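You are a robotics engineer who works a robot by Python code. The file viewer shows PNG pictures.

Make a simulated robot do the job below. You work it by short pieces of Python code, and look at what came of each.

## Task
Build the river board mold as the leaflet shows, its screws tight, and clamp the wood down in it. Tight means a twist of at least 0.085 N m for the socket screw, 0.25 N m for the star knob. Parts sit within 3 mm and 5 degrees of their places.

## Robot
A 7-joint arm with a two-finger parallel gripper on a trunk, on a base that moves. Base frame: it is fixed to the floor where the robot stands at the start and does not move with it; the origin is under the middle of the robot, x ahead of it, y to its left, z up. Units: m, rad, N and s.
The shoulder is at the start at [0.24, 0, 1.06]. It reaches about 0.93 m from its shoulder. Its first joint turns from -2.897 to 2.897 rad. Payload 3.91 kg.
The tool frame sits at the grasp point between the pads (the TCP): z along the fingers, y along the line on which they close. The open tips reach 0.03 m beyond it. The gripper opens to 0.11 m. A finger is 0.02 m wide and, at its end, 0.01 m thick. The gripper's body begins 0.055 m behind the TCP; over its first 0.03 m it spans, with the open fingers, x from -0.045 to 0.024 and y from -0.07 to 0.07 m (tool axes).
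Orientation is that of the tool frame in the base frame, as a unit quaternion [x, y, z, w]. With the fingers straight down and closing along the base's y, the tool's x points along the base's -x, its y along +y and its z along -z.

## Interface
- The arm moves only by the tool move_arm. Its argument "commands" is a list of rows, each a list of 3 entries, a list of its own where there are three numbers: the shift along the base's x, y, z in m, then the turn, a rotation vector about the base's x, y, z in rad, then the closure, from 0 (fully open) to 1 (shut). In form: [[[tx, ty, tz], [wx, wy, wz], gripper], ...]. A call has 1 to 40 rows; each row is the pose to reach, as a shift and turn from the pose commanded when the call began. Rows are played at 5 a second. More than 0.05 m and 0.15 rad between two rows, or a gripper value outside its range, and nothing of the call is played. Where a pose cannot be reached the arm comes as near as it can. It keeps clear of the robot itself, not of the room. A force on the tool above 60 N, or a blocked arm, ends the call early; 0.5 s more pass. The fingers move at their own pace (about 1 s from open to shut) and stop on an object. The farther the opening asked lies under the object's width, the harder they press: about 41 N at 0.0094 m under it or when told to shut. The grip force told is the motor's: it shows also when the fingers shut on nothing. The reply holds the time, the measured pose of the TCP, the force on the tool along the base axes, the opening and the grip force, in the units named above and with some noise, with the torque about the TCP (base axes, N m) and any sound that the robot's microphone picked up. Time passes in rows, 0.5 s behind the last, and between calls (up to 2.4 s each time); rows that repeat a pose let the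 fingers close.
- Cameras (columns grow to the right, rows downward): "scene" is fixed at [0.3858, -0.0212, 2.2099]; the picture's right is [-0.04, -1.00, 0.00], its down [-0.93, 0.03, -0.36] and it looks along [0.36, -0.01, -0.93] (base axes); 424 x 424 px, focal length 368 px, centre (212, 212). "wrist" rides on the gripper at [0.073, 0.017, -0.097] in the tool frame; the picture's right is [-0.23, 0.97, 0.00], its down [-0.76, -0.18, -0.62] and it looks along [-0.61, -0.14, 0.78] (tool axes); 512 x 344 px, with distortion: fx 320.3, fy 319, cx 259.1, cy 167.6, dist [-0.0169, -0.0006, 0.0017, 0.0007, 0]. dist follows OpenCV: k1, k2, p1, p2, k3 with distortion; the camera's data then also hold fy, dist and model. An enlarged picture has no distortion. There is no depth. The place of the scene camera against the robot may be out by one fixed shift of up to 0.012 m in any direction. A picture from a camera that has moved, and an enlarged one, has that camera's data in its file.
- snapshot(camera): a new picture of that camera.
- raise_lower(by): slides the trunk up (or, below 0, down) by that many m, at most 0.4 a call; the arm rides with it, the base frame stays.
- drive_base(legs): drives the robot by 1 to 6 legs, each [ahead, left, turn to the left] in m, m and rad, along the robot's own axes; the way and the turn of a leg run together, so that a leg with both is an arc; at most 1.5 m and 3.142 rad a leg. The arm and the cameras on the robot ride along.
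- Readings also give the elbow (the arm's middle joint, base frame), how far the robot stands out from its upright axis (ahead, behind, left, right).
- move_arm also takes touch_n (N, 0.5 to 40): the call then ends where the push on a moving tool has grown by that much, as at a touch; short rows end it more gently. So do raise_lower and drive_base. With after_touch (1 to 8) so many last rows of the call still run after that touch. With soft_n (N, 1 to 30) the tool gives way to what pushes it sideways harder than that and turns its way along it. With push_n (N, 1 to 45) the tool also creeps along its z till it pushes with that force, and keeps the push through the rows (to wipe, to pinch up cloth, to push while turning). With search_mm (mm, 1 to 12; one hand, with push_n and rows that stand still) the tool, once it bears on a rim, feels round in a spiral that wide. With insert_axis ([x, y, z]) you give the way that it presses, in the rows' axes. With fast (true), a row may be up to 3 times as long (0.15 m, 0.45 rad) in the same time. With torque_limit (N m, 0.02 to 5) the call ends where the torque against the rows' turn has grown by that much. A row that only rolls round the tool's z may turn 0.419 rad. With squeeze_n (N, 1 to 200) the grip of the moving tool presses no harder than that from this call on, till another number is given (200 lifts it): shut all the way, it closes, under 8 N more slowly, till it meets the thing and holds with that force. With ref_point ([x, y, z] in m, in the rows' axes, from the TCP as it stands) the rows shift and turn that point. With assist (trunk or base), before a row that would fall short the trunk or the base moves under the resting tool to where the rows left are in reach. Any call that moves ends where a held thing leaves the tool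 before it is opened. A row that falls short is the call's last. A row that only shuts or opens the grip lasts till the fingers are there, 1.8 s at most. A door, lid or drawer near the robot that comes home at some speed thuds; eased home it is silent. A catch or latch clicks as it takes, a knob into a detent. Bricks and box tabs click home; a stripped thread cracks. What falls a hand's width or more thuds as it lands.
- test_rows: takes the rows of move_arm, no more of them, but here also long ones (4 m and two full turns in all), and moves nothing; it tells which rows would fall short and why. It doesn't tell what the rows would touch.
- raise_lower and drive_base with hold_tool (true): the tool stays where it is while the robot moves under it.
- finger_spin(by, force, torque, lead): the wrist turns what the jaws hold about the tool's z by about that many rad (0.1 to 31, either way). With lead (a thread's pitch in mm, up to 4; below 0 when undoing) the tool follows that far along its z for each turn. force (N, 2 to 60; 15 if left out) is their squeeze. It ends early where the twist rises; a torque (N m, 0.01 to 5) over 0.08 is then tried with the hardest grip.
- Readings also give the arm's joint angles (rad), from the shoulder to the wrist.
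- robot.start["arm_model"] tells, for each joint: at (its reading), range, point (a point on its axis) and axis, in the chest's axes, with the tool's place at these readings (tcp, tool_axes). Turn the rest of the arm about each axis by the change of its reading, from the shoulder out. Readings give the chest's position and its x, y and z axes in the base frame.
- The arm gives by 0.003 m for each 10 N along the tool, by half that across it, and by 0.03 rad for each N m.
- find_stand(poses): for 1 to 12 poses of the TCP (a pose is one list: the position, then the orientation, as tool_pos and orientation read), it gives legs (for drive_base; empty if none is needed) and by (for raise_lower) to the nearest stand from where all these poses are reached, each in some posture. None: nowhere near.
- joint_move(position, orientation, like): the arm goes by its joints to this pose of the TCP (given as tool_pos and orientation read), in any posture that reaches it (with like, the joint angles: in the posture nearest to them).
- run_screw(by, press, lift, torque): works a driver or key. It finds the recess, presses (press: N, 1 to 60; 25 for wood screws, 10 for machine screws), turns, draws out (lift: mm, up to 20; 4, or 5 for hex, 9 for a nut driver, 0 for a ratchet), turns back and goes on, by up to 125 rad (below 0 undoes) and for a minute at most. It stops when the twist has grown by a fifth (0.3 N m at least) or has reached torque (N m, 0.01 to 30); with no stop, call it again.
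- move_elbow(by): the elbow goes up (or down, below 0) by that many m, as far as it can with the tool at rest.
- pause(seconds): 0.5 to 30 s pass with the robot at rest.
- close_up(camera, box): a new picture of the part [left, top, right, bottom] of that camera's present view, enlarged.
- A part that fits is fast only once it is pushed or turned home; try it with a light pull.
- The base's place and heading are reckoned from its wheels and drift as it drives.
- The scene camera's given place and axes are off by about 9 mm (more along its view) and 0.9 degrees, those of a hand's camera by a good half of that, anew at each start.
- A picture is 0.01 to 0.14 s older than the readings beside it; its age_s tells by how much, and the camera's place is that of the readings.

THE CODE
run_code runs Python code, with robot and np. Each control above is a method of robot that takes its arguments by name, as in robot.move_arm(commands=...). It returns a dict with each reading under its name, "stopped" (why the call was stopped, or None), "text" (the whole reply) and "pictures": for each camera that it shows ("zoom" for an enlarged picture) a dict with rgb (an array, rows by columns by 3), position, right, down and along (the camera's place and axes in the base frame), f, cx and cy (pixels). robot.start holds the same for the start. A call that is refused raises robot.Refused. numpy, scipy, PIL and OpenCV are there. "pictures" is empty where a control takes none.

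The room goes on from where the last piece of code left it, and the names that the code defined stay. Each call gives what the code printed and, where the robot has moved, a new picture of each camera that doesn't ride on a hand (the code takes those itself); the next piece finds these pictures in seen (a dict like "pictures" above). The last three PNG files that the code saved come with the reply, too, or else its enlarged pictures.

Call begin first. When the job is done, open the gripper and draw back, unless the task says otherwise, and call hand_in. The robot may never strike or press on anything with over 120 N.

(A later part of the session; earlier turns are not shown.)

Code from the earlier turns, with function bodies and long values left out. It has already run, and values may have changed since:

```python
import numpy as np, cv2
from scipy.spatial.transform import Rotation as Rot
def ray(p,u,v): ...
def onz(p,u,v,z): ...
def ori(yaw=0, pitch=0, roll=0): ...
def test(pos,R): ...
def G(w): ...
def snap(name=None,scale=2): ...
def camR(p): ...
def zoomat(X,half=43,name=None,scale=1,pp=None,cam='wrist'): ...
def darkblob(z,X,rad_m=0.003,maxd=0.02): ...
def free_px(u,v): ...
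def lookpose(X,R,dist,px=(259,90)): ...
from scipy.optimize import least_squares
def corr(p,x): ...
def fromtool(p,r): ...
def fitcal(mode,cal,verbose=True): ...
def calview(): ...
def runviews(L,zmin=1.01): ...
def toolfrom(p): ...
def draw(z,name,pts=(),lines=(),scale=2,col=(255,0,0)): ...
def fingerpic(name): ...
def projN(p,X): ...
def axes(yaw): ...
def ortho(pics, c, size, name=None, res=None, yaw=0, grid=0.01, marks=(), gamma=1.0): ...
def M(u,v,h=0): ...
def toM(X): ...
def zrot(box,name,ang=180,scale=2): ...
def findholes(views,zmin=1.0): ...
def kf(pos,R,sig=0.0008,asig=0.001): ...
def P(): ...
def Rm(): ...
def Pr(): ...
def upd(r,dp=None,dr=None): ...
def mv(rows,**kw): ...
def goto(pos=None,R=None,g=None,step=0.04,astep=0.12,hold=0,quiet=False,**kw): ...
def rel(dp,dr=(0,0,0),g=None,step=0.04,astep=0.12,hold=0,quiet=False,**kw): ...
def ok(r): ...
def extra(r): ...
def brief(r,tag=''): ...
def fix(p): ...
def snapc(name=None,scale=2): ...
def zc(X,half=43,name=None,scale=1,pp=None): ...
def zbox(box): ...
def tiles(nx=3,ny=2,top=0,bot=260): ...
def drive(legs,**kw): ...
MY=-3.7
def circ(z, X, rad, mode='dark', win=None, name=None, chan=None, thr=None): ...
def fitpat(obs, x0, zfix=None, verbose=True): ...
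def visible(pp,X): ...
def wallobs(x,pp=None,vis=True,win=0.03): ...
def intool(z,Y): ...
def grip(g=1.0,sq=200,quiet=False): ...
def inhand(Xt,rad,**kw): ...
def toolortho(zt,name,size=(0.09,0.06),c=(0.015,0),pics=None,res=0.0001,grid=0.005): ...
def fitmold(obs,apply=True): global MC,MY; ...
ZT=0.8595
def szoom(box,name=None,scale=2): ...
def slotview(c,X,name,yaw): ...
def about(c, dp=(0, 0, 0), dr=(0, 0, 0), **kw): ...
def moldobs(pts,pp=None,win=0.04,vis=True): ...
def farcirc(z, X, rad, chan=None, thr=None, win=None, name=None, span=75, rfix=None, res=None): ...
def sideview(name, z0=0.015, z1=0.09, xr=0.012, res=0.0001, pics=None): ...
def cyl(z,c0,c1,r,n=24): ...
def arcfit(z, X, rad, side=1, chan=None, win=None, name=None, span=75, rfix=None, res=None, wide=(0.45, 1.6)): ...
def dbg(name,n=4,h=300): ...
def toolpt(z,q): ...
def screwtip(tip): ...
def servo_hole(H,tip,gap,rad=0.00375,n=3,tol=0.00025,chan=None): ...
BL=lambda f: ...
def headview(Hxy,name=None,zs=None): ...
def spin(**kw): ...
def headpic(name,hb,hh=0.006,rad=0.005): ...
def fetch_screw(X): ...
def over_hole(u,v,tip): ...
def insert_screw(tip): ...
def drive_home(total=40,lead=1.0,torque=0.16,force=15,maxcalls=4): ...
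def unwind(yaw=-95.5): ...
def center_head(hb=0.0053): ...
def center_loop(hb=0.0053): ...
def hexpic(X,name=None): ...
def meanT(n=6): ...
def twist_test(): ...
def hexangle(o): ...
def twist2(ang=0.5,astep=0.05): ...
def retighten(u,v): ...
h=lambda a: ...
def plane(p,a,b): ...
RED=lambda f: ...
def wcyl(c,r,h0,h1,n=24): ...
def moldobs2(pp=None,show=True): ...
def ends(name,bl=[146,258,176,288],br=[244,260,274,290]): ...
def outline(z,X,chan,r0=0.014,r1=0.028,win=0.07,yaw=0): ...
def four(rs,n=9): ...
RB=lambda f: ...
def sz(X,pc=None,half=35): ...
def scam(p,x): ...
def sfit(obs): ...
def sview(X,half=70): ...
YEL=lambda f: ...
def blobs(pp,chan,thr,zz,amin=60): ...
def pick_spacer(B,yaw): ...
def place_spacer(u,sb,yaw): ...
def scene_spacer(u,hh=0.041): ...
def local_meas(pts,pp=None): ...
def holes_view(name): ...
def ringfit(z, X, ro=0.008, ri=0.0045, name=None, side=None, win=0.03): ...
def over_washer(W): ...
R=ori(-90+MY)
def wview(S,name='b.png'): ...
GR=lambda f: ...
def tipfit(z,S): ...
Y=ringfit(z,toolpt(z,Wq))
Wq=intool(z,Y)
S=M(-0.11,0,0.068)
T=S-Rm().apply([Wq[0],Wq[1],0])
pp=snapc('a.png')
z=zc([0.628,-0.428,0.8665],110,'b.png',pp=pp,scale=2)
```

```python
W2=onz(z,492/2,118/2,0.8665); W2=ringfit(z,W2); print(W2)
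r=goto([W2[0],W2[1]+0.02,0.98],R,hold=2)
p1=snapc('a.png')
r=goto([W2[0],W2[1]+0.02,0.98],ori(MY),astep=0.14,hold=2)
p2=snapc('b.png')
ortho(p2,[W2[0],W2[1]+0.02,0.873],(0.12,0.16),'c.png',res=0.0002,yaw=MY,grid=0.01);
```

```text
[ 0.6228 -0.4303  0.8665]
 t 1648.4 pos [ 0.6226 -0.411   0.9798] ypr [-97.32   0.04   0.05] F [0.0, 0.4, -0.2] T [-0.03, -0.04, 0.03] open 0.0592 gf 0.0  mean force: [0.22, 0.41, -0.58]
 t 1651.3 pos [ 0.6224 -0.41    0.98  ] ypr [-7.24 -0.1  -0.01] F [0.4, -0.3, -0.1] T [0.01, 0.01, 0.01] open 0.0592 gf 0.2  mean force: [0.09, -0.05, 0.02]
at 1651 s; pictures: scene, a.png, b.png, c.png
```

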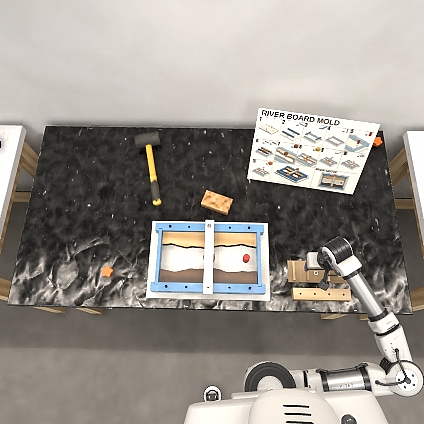

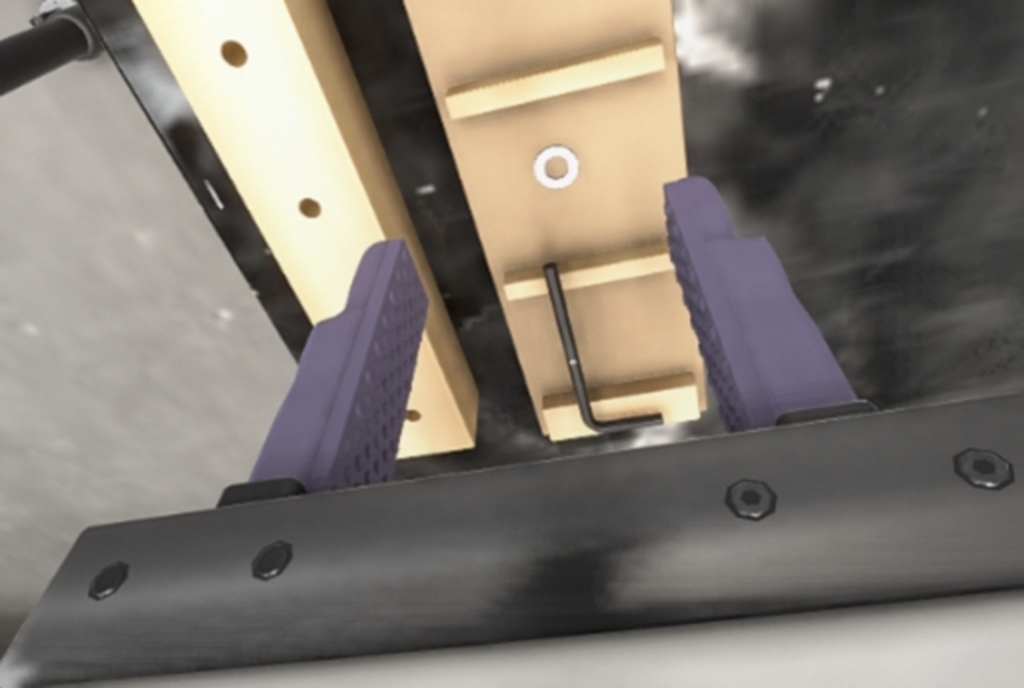

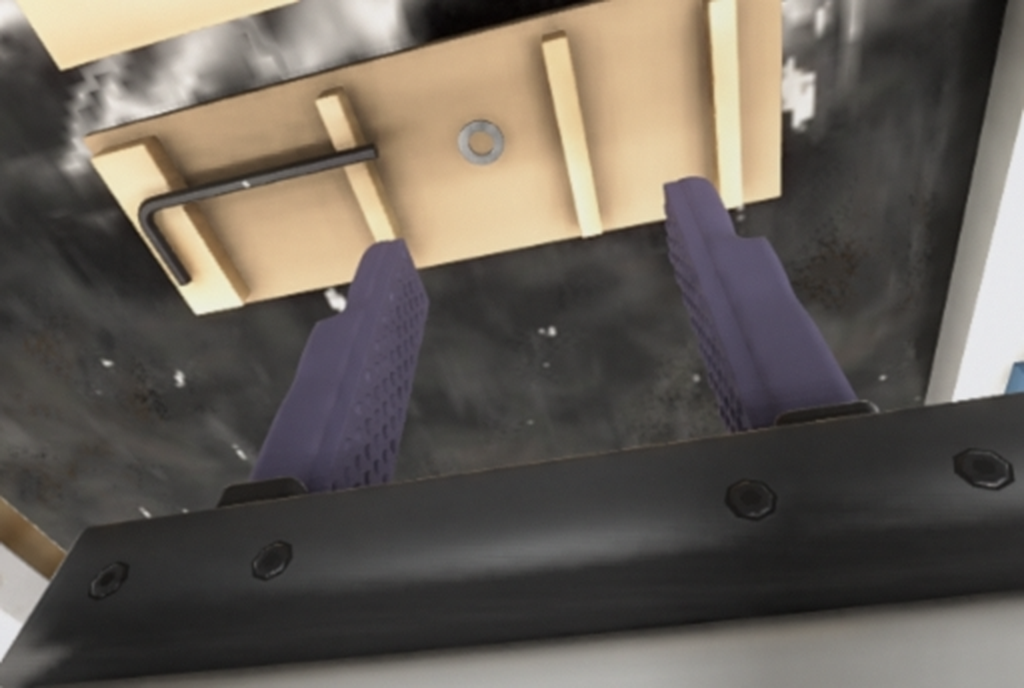

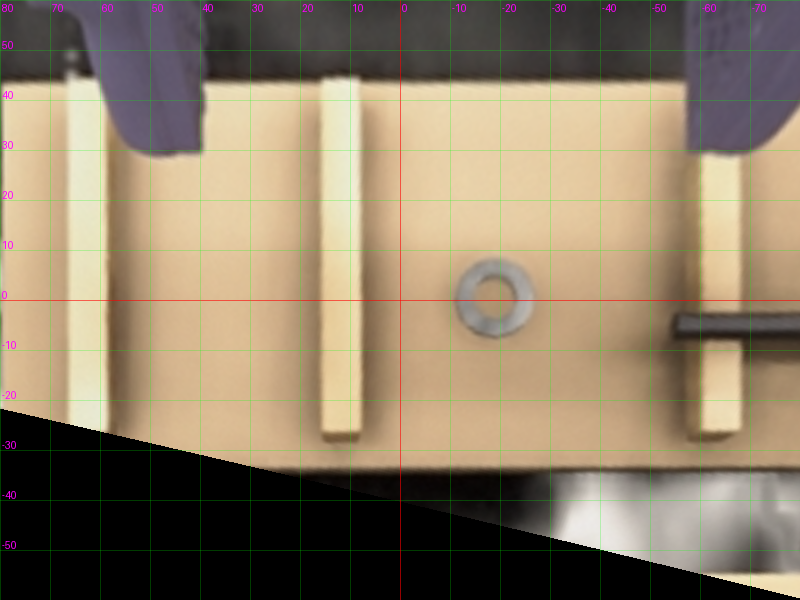

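```python
eu,ev=axes(MY)
RAIL=np.array([W2[0],W2[1]+0.02,0.873])+0.012*ev+0.008*eu
R=ori(MY); W=W2.copy()
goto([W[0],W[1],0.97],R,g=G(0.025),quiet=True)
goto([W[0],W[1],0.914],R,step=0.02,hold=2,quiet=True)
for i in range(3):
    z=zc(W,55); W=ringfit(z,W); q=intool(z,W); print('washer in tool',np.round(q*1000,2))
    if np.linalg.norm(q[:2])<0.0006: break
    goto([W[0],W[1],0.914],hold=2,quiet=True)
r=rel([0,0,-0.022],step=0.001,hold=1,touch_n=2.5)
z=zc(W,55,'a.png'); W=ringfit(z,np.r_[W[:2],z['T'][2]-0.03+0.0016]); print('washer in tool',np.round(intool(z,W)*1000,2))
r=rel([0,0,-0.001],hold=3)
```

```text
washer in tool [-1.83 -0.07 47.54]
washer in tool [ 0.46 -0.24 47.34]
 t 1659.6 pos [ 0.6247 -0.4298  0.8967] ypr [-7.22 -0.23 -0.01] F [-0.6, 1.3, 0.9] T [-0.03, -0.01, -0.01] open 0.0255 gf 0.1 STOP stopped in row 21: the force on the tool changed by as much as was asked; the commanded pose now lies on the row's line, as far along as the tool got
washer in tool [ 1.43 -0.27 28.41]
 t 1660.4 pos [ 0.6249 -0.43    0.8956] ypr [-7.29 -0.23  0.02] F [-0.5, 1.1, 3.0] T [-0.06, -0.07, -0.02] open 0.0255 gf 0.0  mean force: [-0.11, 0.11, 2.3]
at 1660 s; pictures: scene, a.png
```

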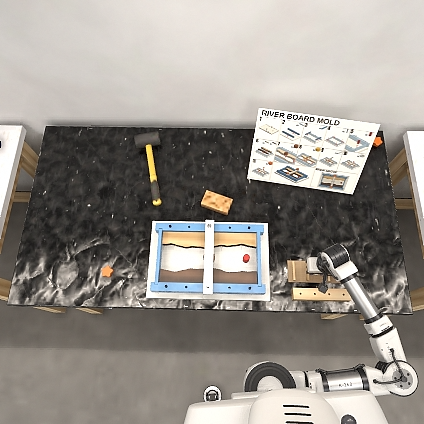

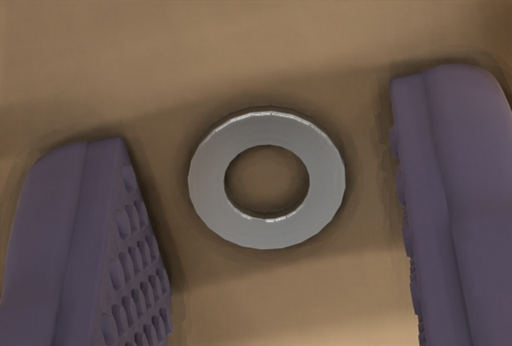

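```python
r=grip(1.0,7)
r=rel([0,0,0],hold=4)
z0=P()[2]
r=rel([0,0,0.014],step=0.002,hold=1)
if ok(r):
    pp=snapc(); z=zc(toolpt(pp,Wq),45,pp=pp); Y=ringfit(z,toolpt(z,[0.001,0,0.0284])); Wq=intool(z,Y); print(np.round(Wq*1000,2))
    draw(z,'a.png',[toolpt(z,Wq)],cyl(z,Wq,Wq+[0,0,0.0016],0.008))
    T=RAIL-Rm().apply([Wq[0],Wq[1],0])
    r=goto([T[0],T[1],P()[2]],step=0.005,hold=2,touch_n=2)
    pp=snapc(); z=zc(toolpt(pp,Wq),60,pp=pp); draw(z,'b.png',[toolpt(z,Wq),RAIL],cyl(z,Wq,Wq+[0,0,0.0016],0.008)+[[RAIL+s*0.004*ev+t*eu for t in(-0.03,0.03)] for s in(-1,1)])
```

```text
t 1662.4 pos [ 0.6249 -0.4299  0.896 ] ypr [-7.26 -0.14  0.01] F [0.5, 0.2, 2.4] T [0.0, -0.03, 0.01] open 0.0143 gf 6.5  mean force: [-0.49, 0.05, 2.92]
 t 1663.5 pos [ 0.6249 -0.4299  0.896 ] ypr [-7.26 -0.14  0.01] F [1.3, 0.0, 2.8] T [-0.02, -0.02, 0.02] open 0.0143 gf 7.1  mean force: [0.23, -0.05, 2.8]
 t 1665.2 pos [ 0.6248 -0.4301  0.91  ] ypr [-7.25 -0.08  0.01] F [-0.2, 0.2, 0.2] T [-0.01, -0.02, 0.0] open 0.0143 gf 6.5  
[ 1.12  0.14 28.4 ]
 t 1667.2 pos [ 0.6333 -0.4002  0.9098] ypr [-7.3  -0.05 -0.03] F [-0.2, -0.3, -0.3] T [-0.02, 0.02, -0.01] open 0.0143 gf 6.8  mean force: [0.08, 0.08, 0.41]
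at 1667 s; pictures: scene, a.png, b.png
```

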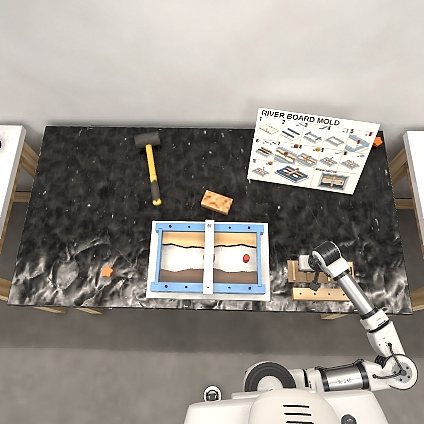

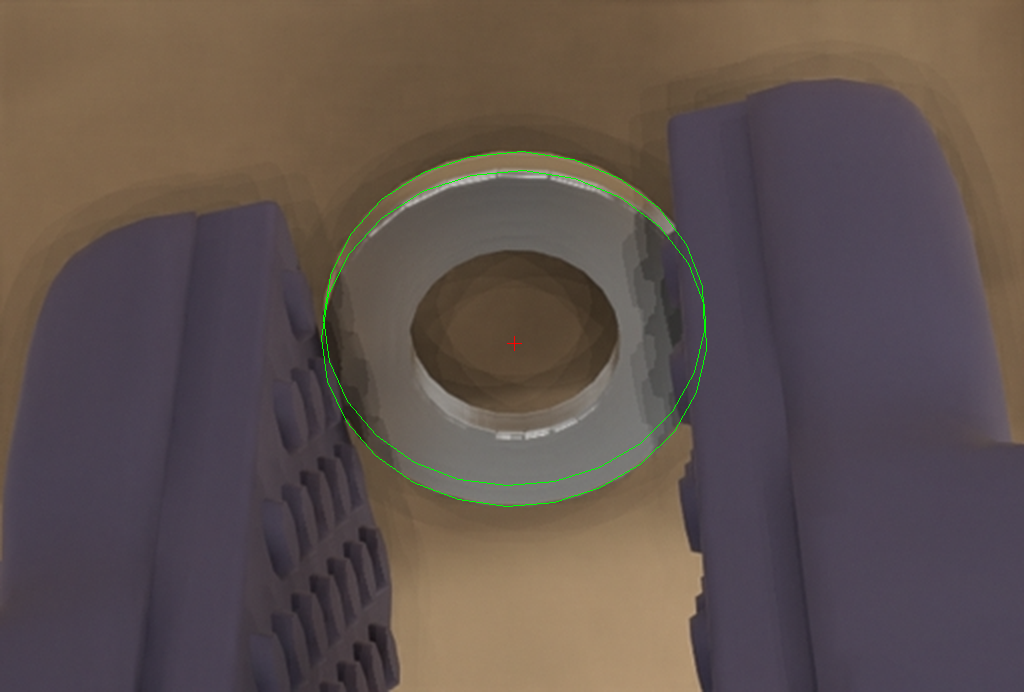

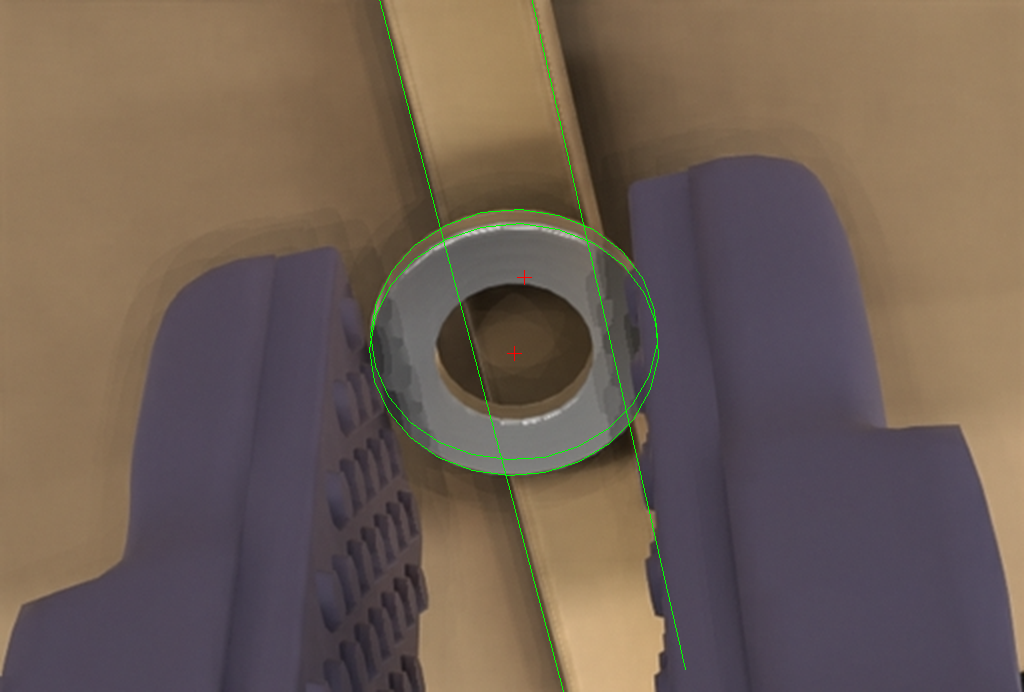

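```python
d=0.0007*ev
r=rel([d[0],d[1],-0.012],step=0.001,hold=2,touch_n=1.5)
zr=P()[2]
pp=snapc(); z=zc(toolpt(pp,Wq),60,pp=pp); draw(z,'a.png',[toolpt(z,Wq),RAIL],cyl(z,Wq,Wq+[0,0,0.0016],0.008))
```

```text
t 1668.9 pos [ 0.6318 -0.3995  0.9053] ypr [-7.22 -0.   -0.  ] F [0.2, 0.2, 0.3] T [0.01, 0.0, 0.0] open 0.0143 gf 7.0 STOP stopped in row 6: the force on the tool changed by as much as was asked; the commanded pose now lies on the row's line, as far along as the tool got
at 1669 s; pictures: scene, a.png
```

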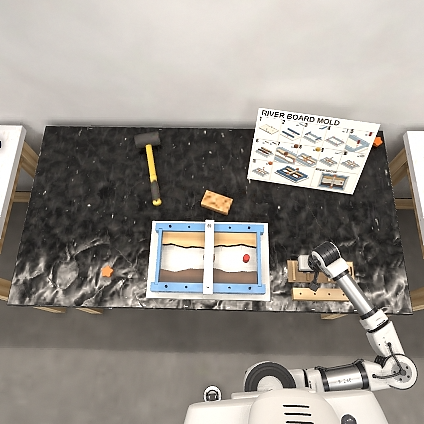

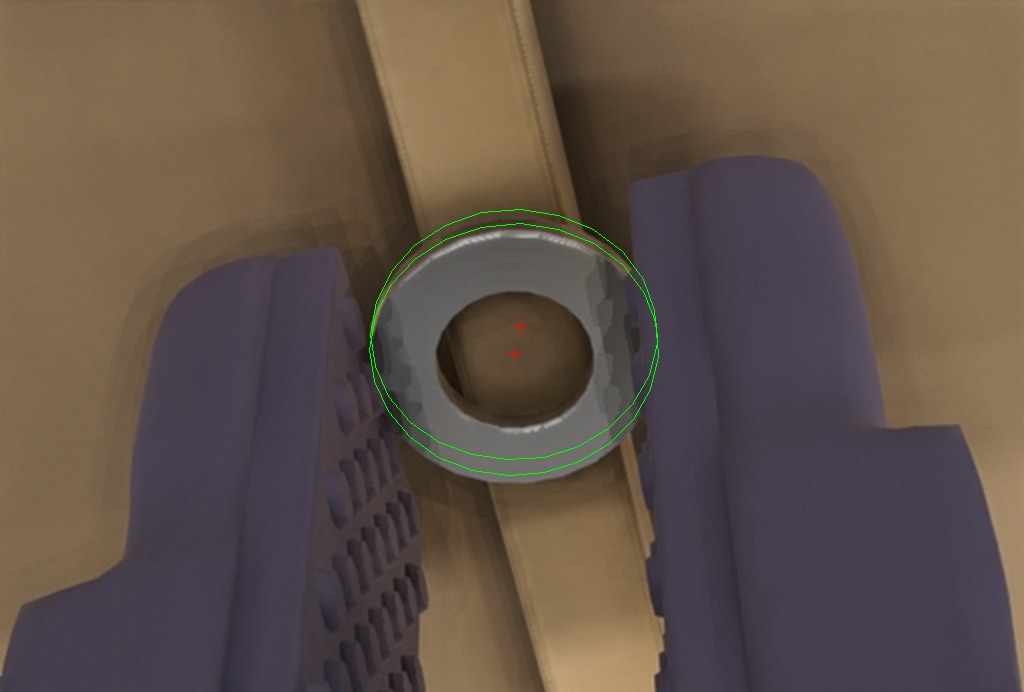

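```python
r=grip(G(0.022),7)
r=rel([0,0,-0.0035],step=0.001,hold=2,touch_n=2.5)
z=zc(toolpt(snapc(),Wq),60,'a.png')
r=grip(1.0,7); r=rel([0,0,0],hold=3)
dz=zr-P()[2]
r=rel([0,0,0.008],step=0.002,hold=5)
pp=snapc(); z=zc(toolpt(pp,Wq),45,pp=pp); Y=ringfit(z,toolpt(z,[0.001,0,0.0276-dz])); Wq=intool(z,Y); print(np.round(Wq*1000,2))
draw(z,'b.png',[toolpt(z,Wq)],cyl(z,Wq,Wq+[0,0,0.0016],0.008))
```

```text
t 1669.8 pos [ 0.6323 -0.3998  0.9055] ypr [-7.28 -0.01  0.  ] F [0.6, -0.1, -0.2] T [-0.01, -0.01, 0.0] open 0.0219 gf 0.1  mean force: [0.01, 0.06, 0.14]
 t 1671.2 pos [ 0.6324 -0.3998  0.9016] ypr [-7.26 -0.01  0.  ] F [-0.7, -1.0, -0.3] T [-0.01, 0.02, 0.03] open 0.0219 gf 0.1  mean force: [-0.31, -0.17, 0.09]
 t 1673.0 pos [ 0.6324 -0.4     0.9016] ypr [-7.29 -0.05  0.01] F [-0.4, 0.3, -0.7] T [0.0, -0.02, -0.01] open 0.0143 gf 8.0  mean force: [-0.05, -0.02, -0.05]
 t 1673.9 pos [ 0.6324 -0.4     0.9016] ypr [-7.29 -0.05  0.01] F [-0.8, 0.1, -0.5] T [-0.01, 0.01, 0.02] open 0.0144 gf 8.3  mean force: [0.18, 0.04, 0.03]
 t 1675.8 pos [ 0.6327 -0.4003  0.9094] ypr [-7.27 -0.03  0.01] F [0.5, -1.0, 0.6] T [-0.01, -0.03, -0.02] open 0.0144 gf 8.6  mean force: [-0.29, -0.06, 0.0]
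[ 1.77  0.1  23.85]
at 1676 s; pictures: scene, a.png, b.png
```

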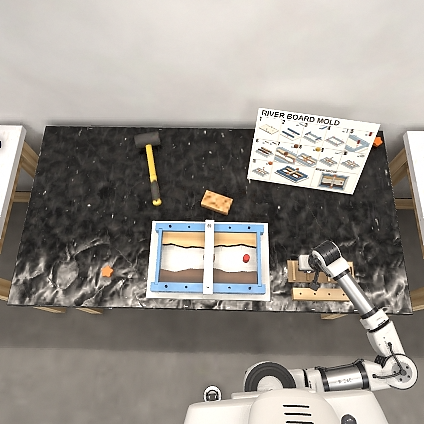

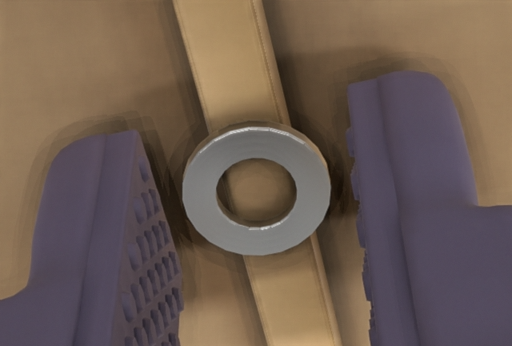

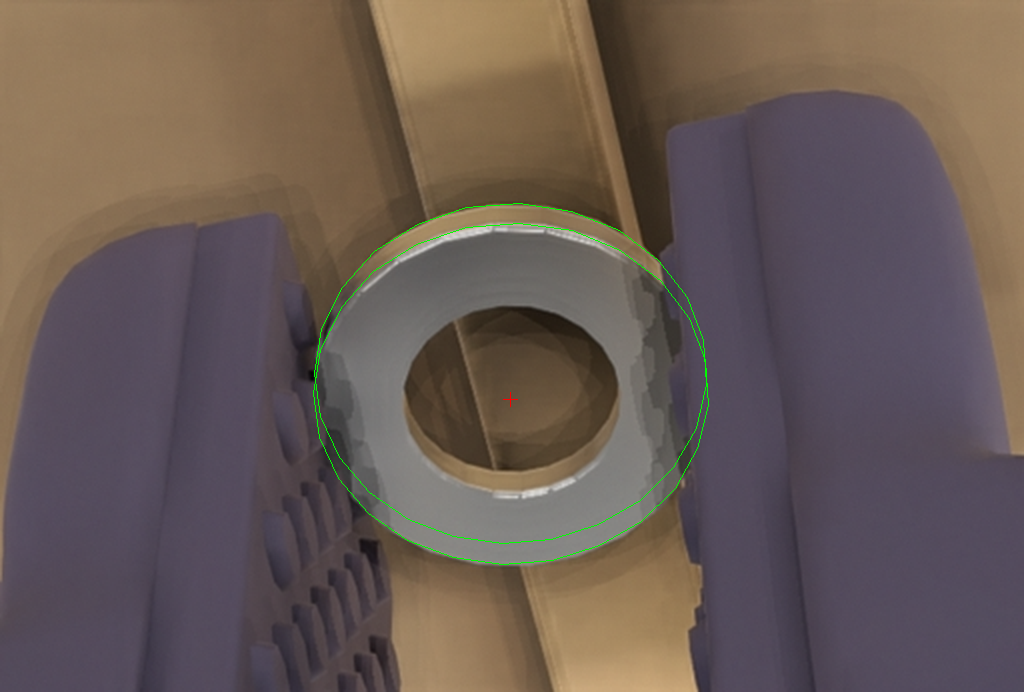

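```python
S=M(-0.11,0,0.068); T=S-R.apply([Wq[0],Wq[1],0])
r=goto([P()[0],P()[1],0.995],step=0.008,quiet=True)
if ok(r): r=goto([T[0],T[1],0.995],R,step=0.015,hold=2)
if ok(r):
    z=wview(S,'a.png')
    r=goto([T[0],T[1],S[2]+Wq[2]+0.005],R,step=0.003,hold=3,touch_n=2)
    z=wview(S)
```

```text
t 1684.0 pos [ 0.6041 -0.0328  0.9948] ypr [-7.32 -0.    0.  ] F [-0.1, 0.7, -0.1] T [-0.02, 0.0, 0.03] open 0.0144 gf 8.8  mean force: [-0.07, 0.17, -0.3]
stud-washer in tool [-0.27  0.45 22.34]
 t 1685.9 pos [ 0.6046 -0.0327  0.9772] ypr [-7.32 -0.    0.  ] F [0.3, -0.1, -0.5] T [-0.02, 0.0, -0.04] open 0.0144 gf 8.5  mean force: [0.07, -0.1, -0.12]
stud-washer in tool [0.31 0.14 5.14]
at 1686 s; pictures: scene, a.png, b.png
```

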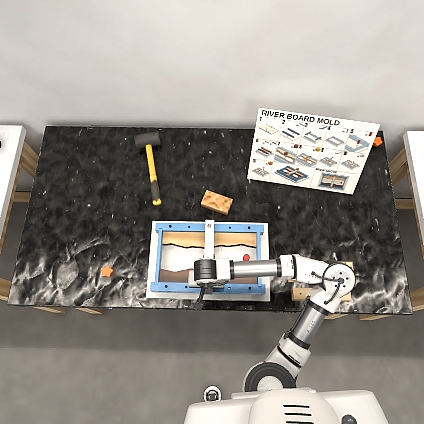

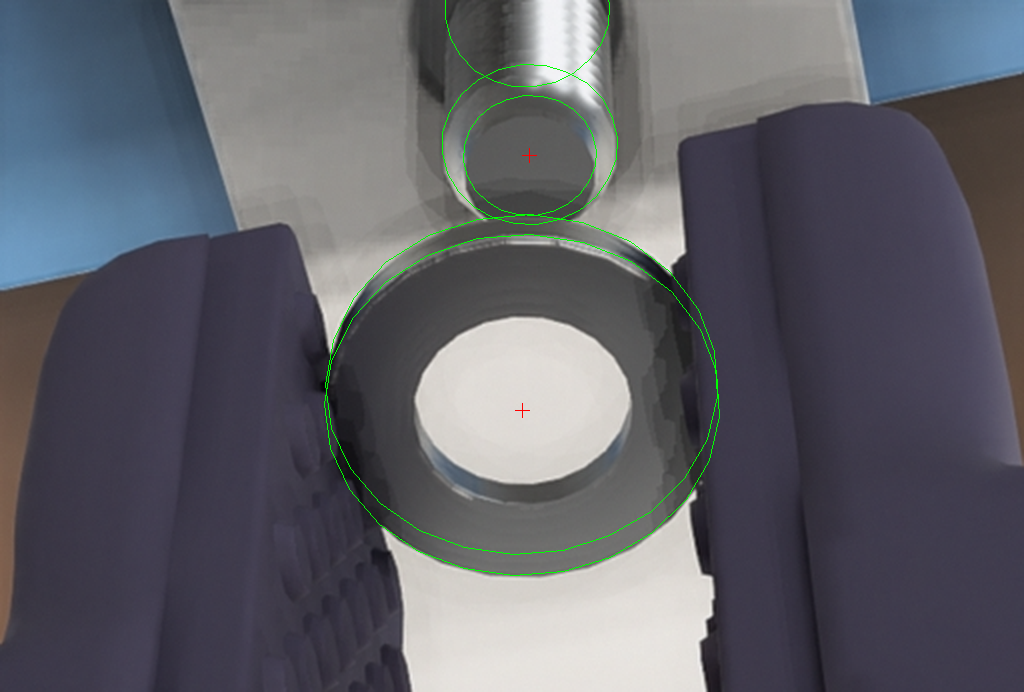

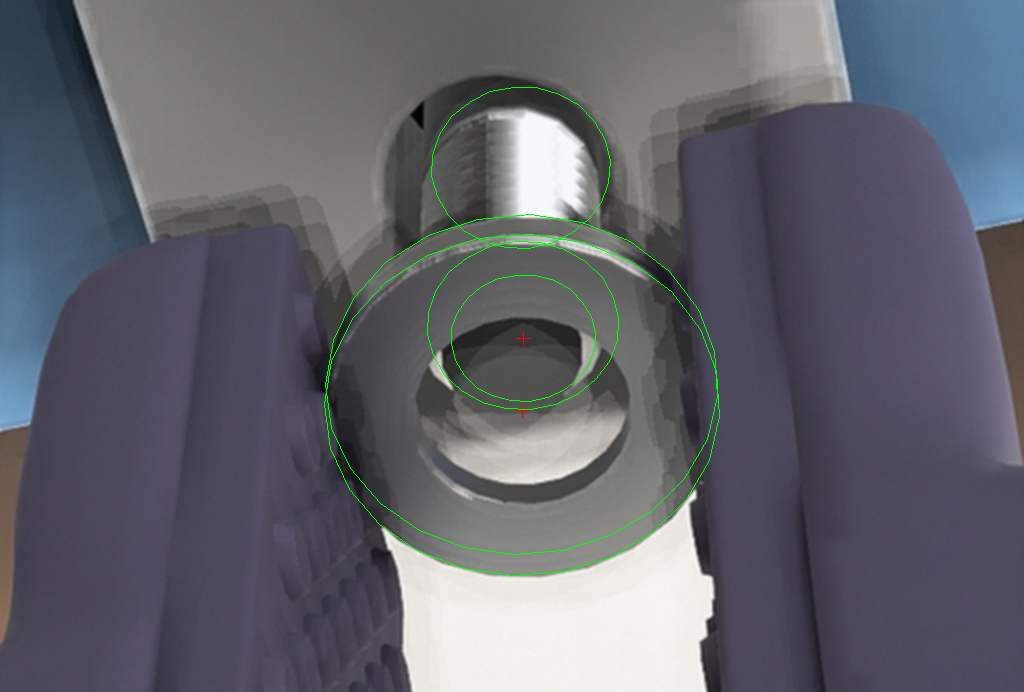

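```python
d=Rm().apply([-0.0001,-0.0003,0])
r=rel([d[0],d[1],-0.003],step=0.001,hold=2,touch_n=1.5)
z=wview(S,'a.png')
```

```text
t 1687.3 pos [ 0.6048 -0.0331  0.9747] ypr [-7.32 -0.01 -0.01] F [-0.7, 0.6, 0.8] T [-0.01, -0.02, 0.0] open 0.0144 gf 7.9  mean force: [-0.11, -0.06, -0.02]
stud-washer in tool [0.94 0.23 2.5 ]
at 1687 s; pictures: scene, a.png
```

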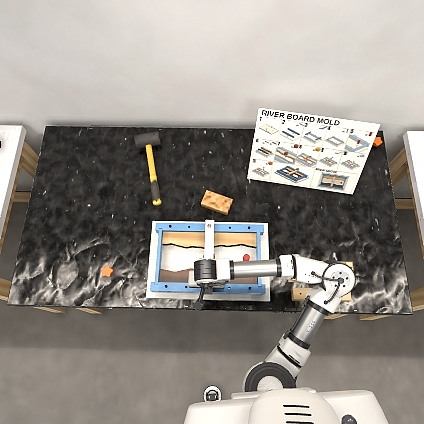

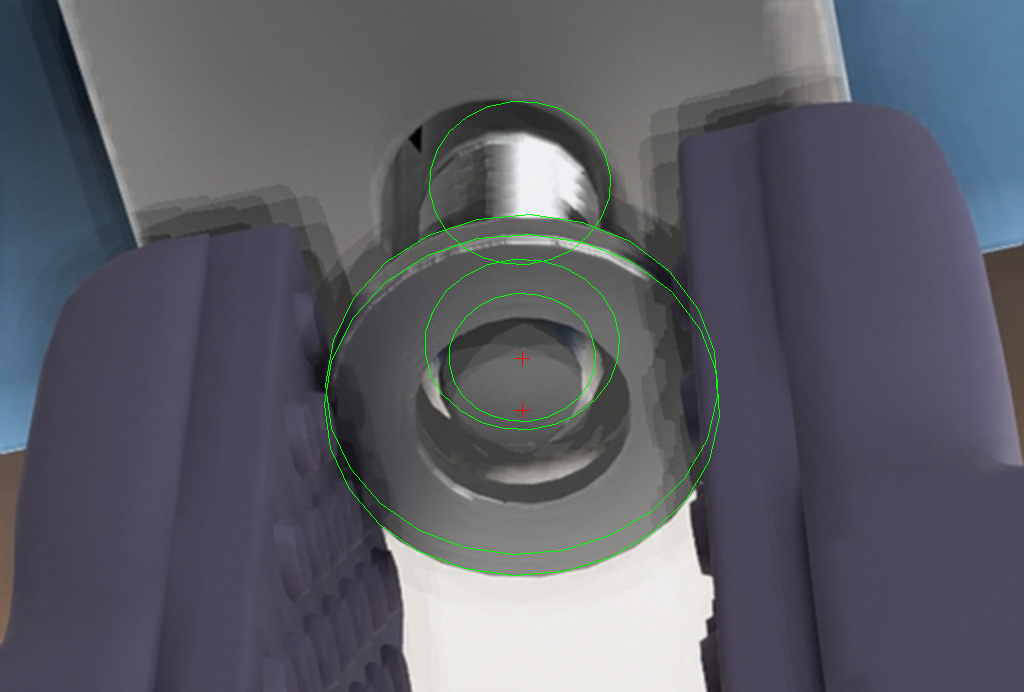

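```python
d=Rm().apply([0,-0.0004,0])
r=rel([d[0],d[1],-0.0045],step=0.0008,hold=2,touch_n=1.5)
z=wview(S,'a.png')
if ok(r):
    r=rel([0,0,-0.008],step=0.001,hold=2,touch_n=2)
    z=wview(S)
```

```text
t 1689.1 pos [ 0.6053 -0.0335  0.9706] ypr [-7.31 -0.    0.01] F [-0.6, 0.1, -0.3] T [-0.02, 0.04, -0.01] open 0.0144 gf 8.5  mean force: [0.34, -0.18, 0.12]
stud-washer in tool [ 1.23  0.61 -1.56]
 t 1691.1 pos [ 0.6056 -0.0333  0.9653] ypr [-7.22  0.   -0.  ] F [-0.2, 0.4, -1.1] T [0.0, 0.0, 0.0] open 0.0144 gf 8.4 STOP stopped in row 7: the force on the tool changed by as much as was asked; the commanded pose now lies on the row's line, as far along as the tool got
stud-washer in tool [ 0.54  0.71 -6.86]
at 1691 s; pictures: scene, a.png, b.png
```

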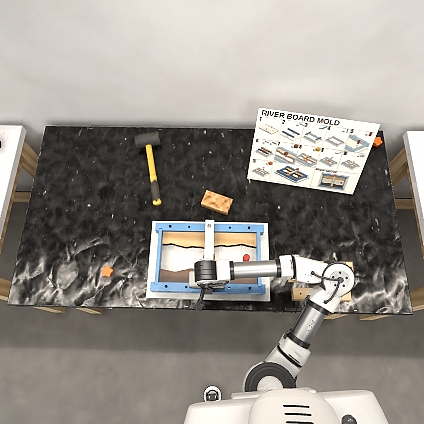

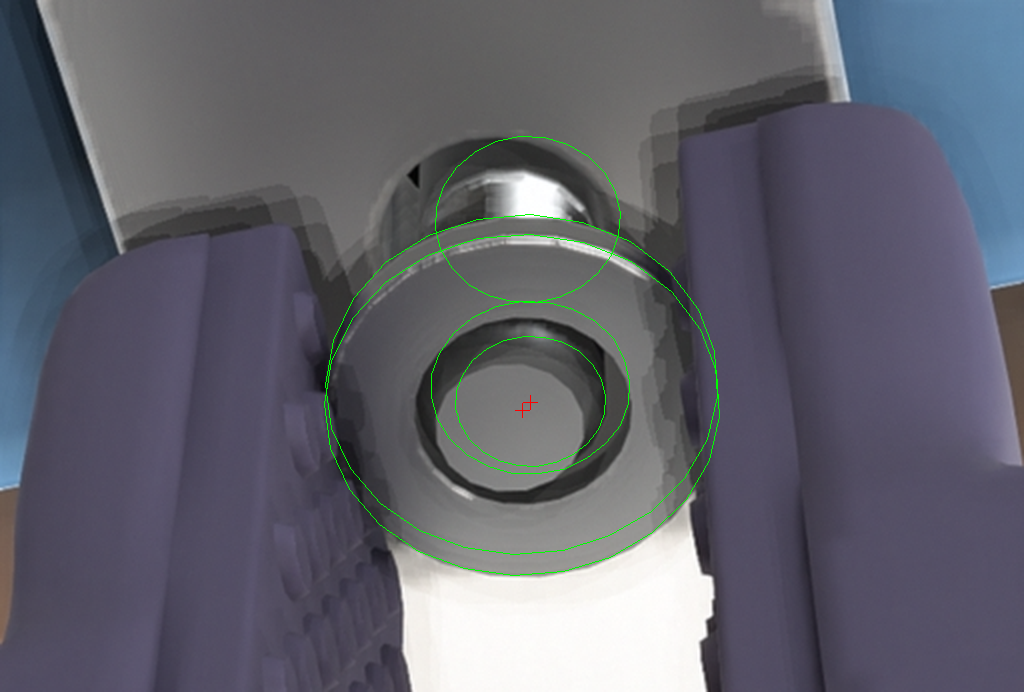

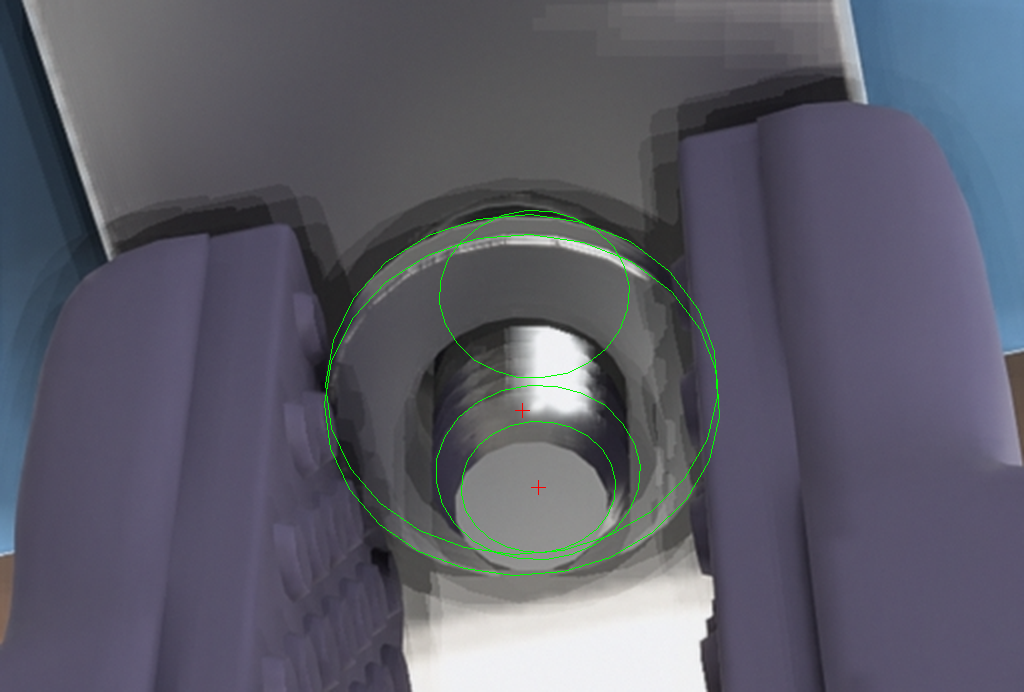

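```python
r=grip(G(0.026),7)
r=rel([0,0,0.035],step=0.01,hold=1)
z=zc(M(-0.11,0,0.056),50,'a.png')
K1=M(-0.05,0.37,0.005); print(K1)
r=goto([P()[0],P()[1],1.03],quiet=True,g=G(0.07))
r=goto([K1[0],K1[1],1.0],ori(-60),hold=2)
pp=snapc('b.png'); z=zc(K1,90,'c.png',pp=pp,scale=2)
```

```text
t 1692.1 pos [ 0.6051 -0.0333  0.9654] ypr [-7.31 -0.    0.02] F [1.0, -0.5, -0.8] T [0.02, 0.03, -0.02] open 0.0254 gf 0.0  mean force: [-0.01, 0.34, -0.21]
 t 1693.3 pos [ 0.605  -0.0331  1.0002] ypr [-7.28 -0.    0.01] F [0.4, -1.1, -0.1] T [-0.01, -0.02, -0.01] open 0.0254 gf 0.0  
[0.7095 0.327  0.8855]
 t 1697.2 pos [0.7091 0.3264 0.9984] ypr [-60.19  -0.04   0.07] F [-1.0, 0.4, -0.5] T [-0.02, -0.06, -0.02] open 0.0694 gf 0.0  mean force: [0.85, 0.41, 0.17]
at 1697 s; pictures: scene, a.png, b.png, c.png
```

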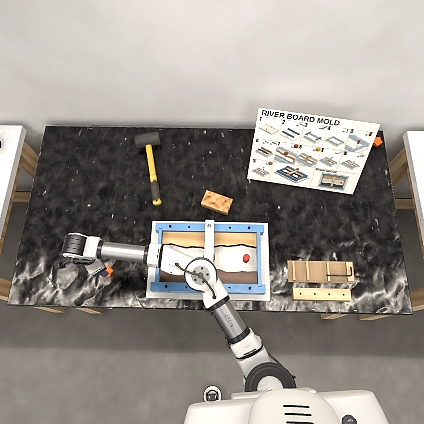

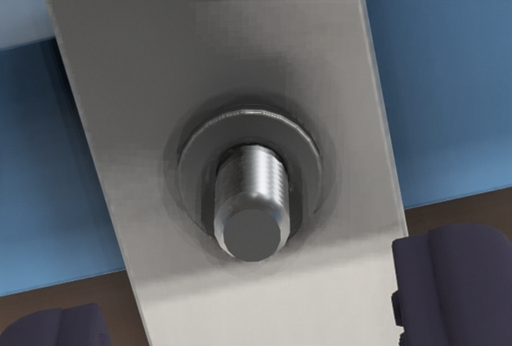

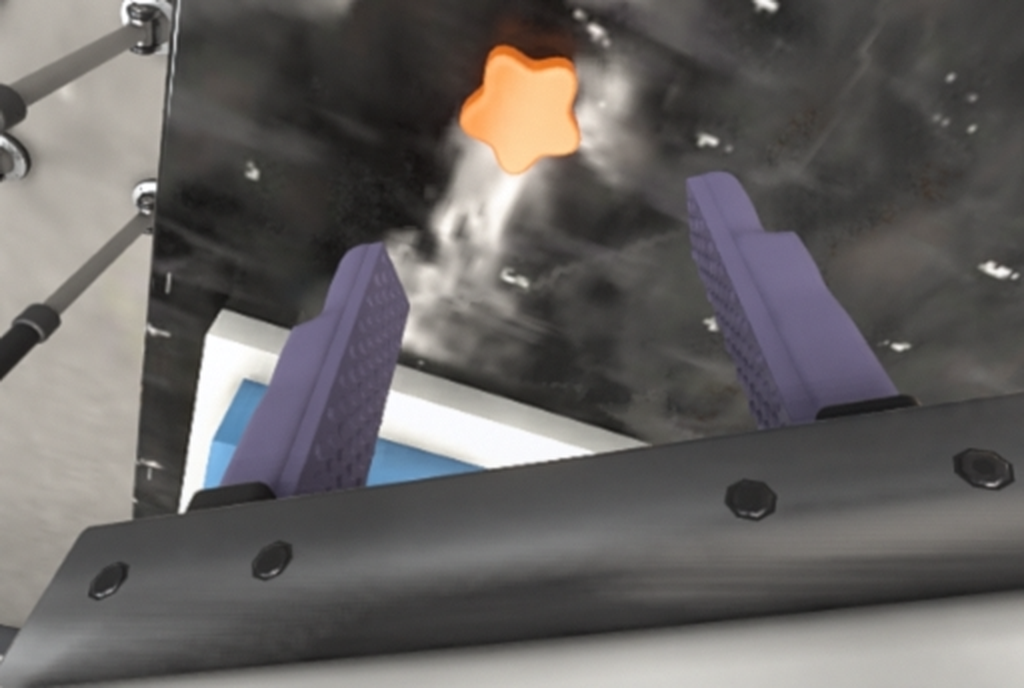

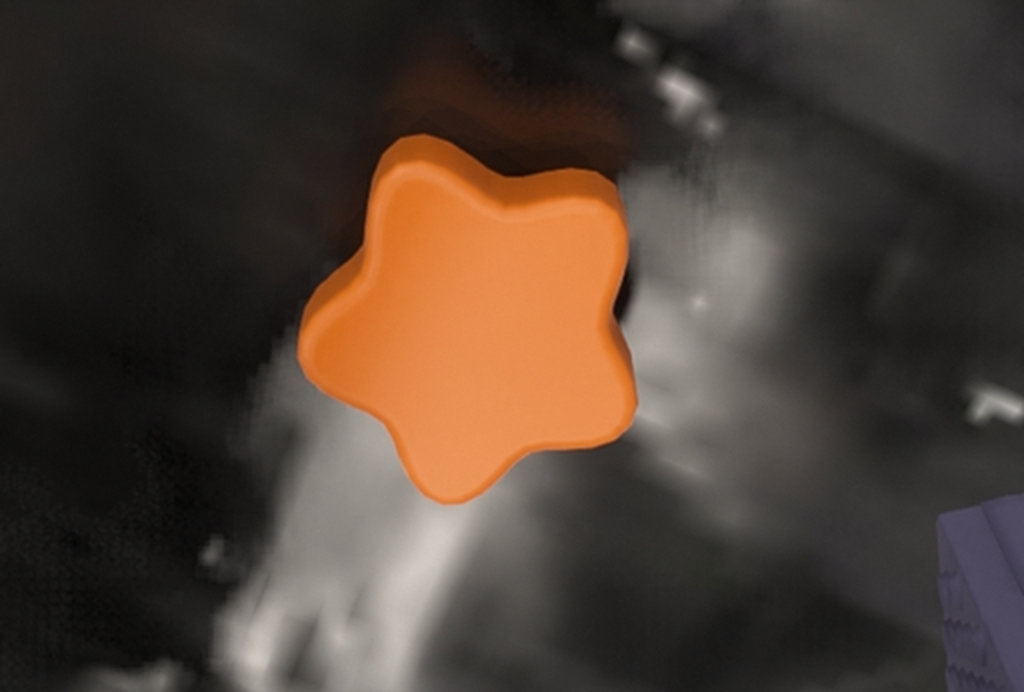

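```python
kv=[z]
K1=onz(z,478/2,330/2,0.885); print(K1)
r=goto([K1[0]-0.005,K1[1],0.965],ori(-10),hold=2,quiet=True); kv.append(zc(K1,80,'a.png',scale=1))
Rv=ori(20,35); print(test([K1[0]-0.05,K1[1]-0.02,0.935],Rv))
r=goto([K1[0]-0.05,K1[1]-0.02,0.98],Rv,quiet=True)
r=goto([K1[0]-0.05,K1[1]-0.02,0.935],Rv,hold=2,step=0.015,touch_n=5); pp=snapc('b.png'); kv.append(zc(K1-[0,0,0.01],80,'c.png',scale=2,pp=pp)); print(pp['position'])
```

```text
[0.7053 0.3268 0.885 ]
every row is in reach
 t 1703.4 pos [0.6553 0.3071 0.9347] ypr [19.87 34.94  0.09] F [-0.2, -0.3, 0.0] T [0.04, 0.02, -0.02] open 0.0694 gf 0.0  mean force: [0.02, -0.08, 0.07]
[0.5349 0.2805 0.9754]
at 1703 s; pictures: scene, a.png, b.png, c.png
```

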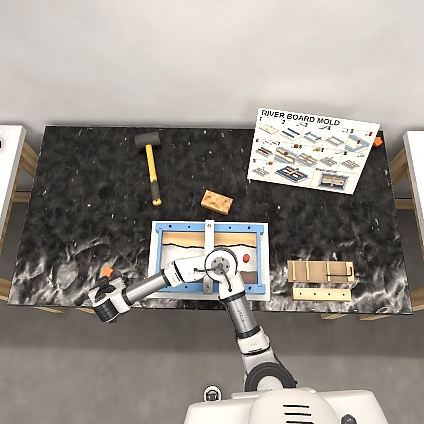

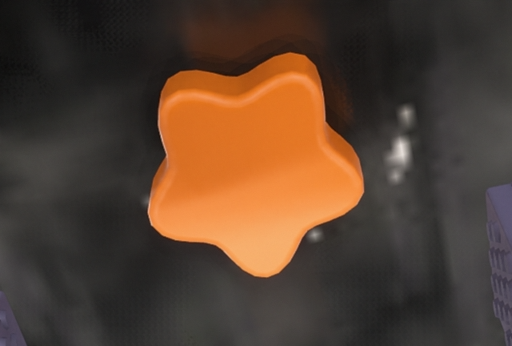

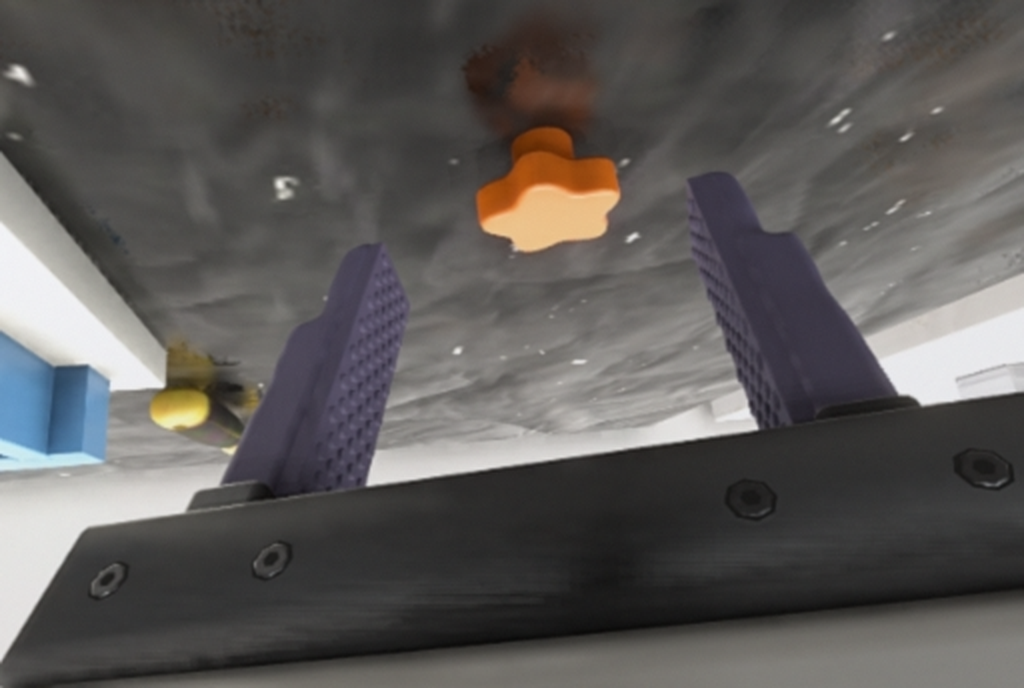

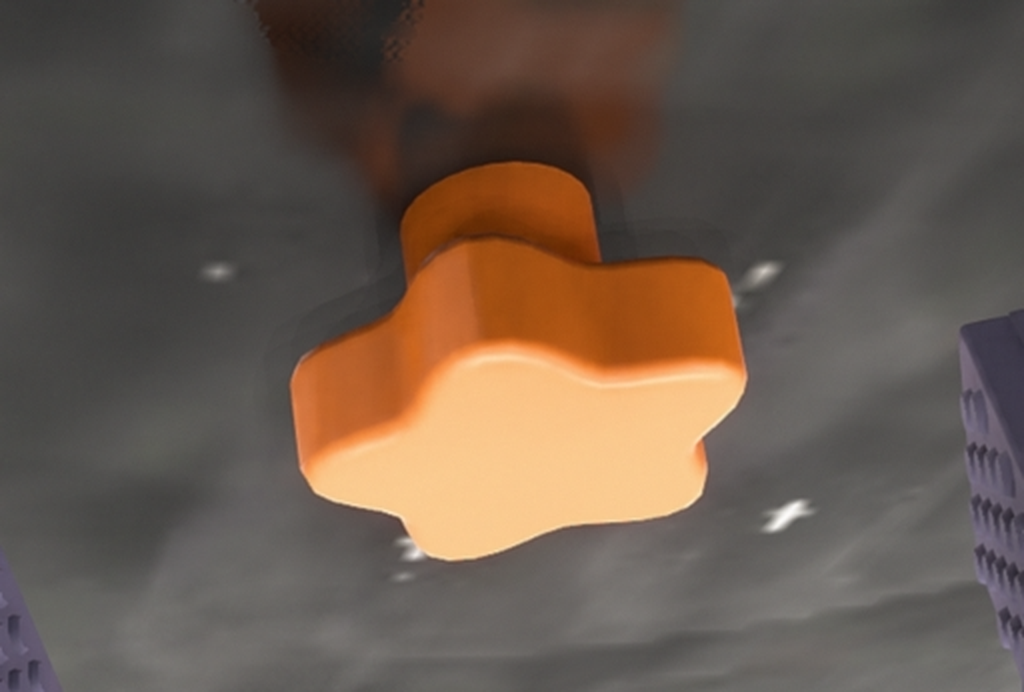

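```python
from scipy import ndimage as ndi
def kmask(z):
    f=z['rgb'].astype(float); m=(f[...,0]-f[...,2]>75)&(f[...,0]>105)&(f[...,0]>f[...,1]+20)
    m=ndi.binary_opening(m,iterations=1); L,n=ndi.label(m); k=np.argmax(ndi.sum(m,L,range(1,n+1)))+1; return ndi.binary_fill_holes(L==k)
def kcont(z):
    m=kmask(z); c=max(cv2.findContours(m.astype(np.uint8),cv2.RETR_EXTERNAL,cv2.CHAIN_APPROX_NONE)[0],key=len)[:,0,:].astype(float)
    f=z['rgb'].astype(float); fing=ndi.binary_dilation((f[...,2]>f[...,1]+8)&(f[...,2]>f[...,0]-2),iterations=4)
    H,W=m.shape; keep=~fing[c[:,1].astype(int),c[:,0].astype(int)]&(c[:,0]>1)&(c[:,0]<W-2)&(c[:,1]>1)&(c[:,1]<H-2)
    c=c[keep][::3]; D=np.array([ray(z,u,v)[1] for u,v in c]); return np.array(z['position']),D
def ksd(o,D,c,Rk,k):
    # c: top centre, Rk: knob rotation (x along a lobe), k: a,b,c2,head thickness,total height,hub radius
    a,b,c2,th,H,rh=k; o=Rk.inv().apply(o-c); D=Rk.inv().apply(D); out=[]
    for zz,shr in [(0,0.001),(-0.0003,0.0003),(-0.001,0)]+[(-th*t,0) for t in(.25,.5,.75)]+[(-th+0.001,0),(-th+0.0003,0.0003),(-th,0.001)]:
        Q=o+D*((zz-o[2])/D[:,2])[:,None]; r=np.hypot(Q[:,0],Q[:,1]); t=np.arctan2(Q[:,1],Q[:,0])
        rm=a+b*np.cos(5*t)+c2*np.cos(10*t); sl=(5*b*np.sin(5*t)+10*c2*np.sin(10*t))/rm; out.append((r-rm)/np.sqrt(1+sl**2)+shr)
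    for zz in np.linspace(-th,-H,12):
        Q=o+D*((zz-o[2])/D[:,2])[:,None]; out.append(np.hypot(Q[:,0],Q[:,1])-rh)
    return np.min(out,0)
def klines(c,Rk,k):
    a,b,c2,th,H,rh=k; t=np.linspace(0,2*np.pi,81); rm=a+b*np.cos(5*t)+c2*np.cos(10*t)
    return [c+Rk.apply(np.c_[r*np.cos(t),r*np.sin(t),zz+0*t]) for r,zz in((rm,-0.001),(rm,-th+0.001),(rh,-H))]
C=[kcont(z) for z in kv]
def res(x):
    out=[]
    for i,(o,D) in enumerate(C):
        out.append(ksd(o,D,x[:3]/1000+np.r_[x[10+2*i:12+2*i],0]/1000,Rot.from_euler('z',x[3],degrees=True),x[4:10]/1000)*1000)
    return np.concatenate(out+[x[10:]*0.5,[(x[2]-x[8]-ZT*1000)*0.5]])
best=min((least_squares(res,np.r_[K1*1000,ph,18,2.5,0,12,26,9,np.zeros(6)],loss='soft_l1',f_scale=0.3) for ph in(0,24,48)),key=lambda s:s.cost)
x=best.x; print(np.round(x,2),np.median(abs(best.fun)))
KP=x[4:10]/1000; K1=x[:3]/1000; KPH=x[3]
for i,n in((1,'a.png'),(2,'b.png')): draw(kv[i],n,[],klines(K1+np.r_[x[10+2*i:12+2*i],0]/1000,Rot.from_euler('z',KPH,degrees=True),KP))
```

```text
[704.23 326.26 887.32  58.65  18.82   2.91   0.05  11.43  26.38   9.22   0.88   0.22  -0.14  -0.26  -0.45   0.03] 0.07799132188333788
at 1703 s; pictures: a.png, b.png
```

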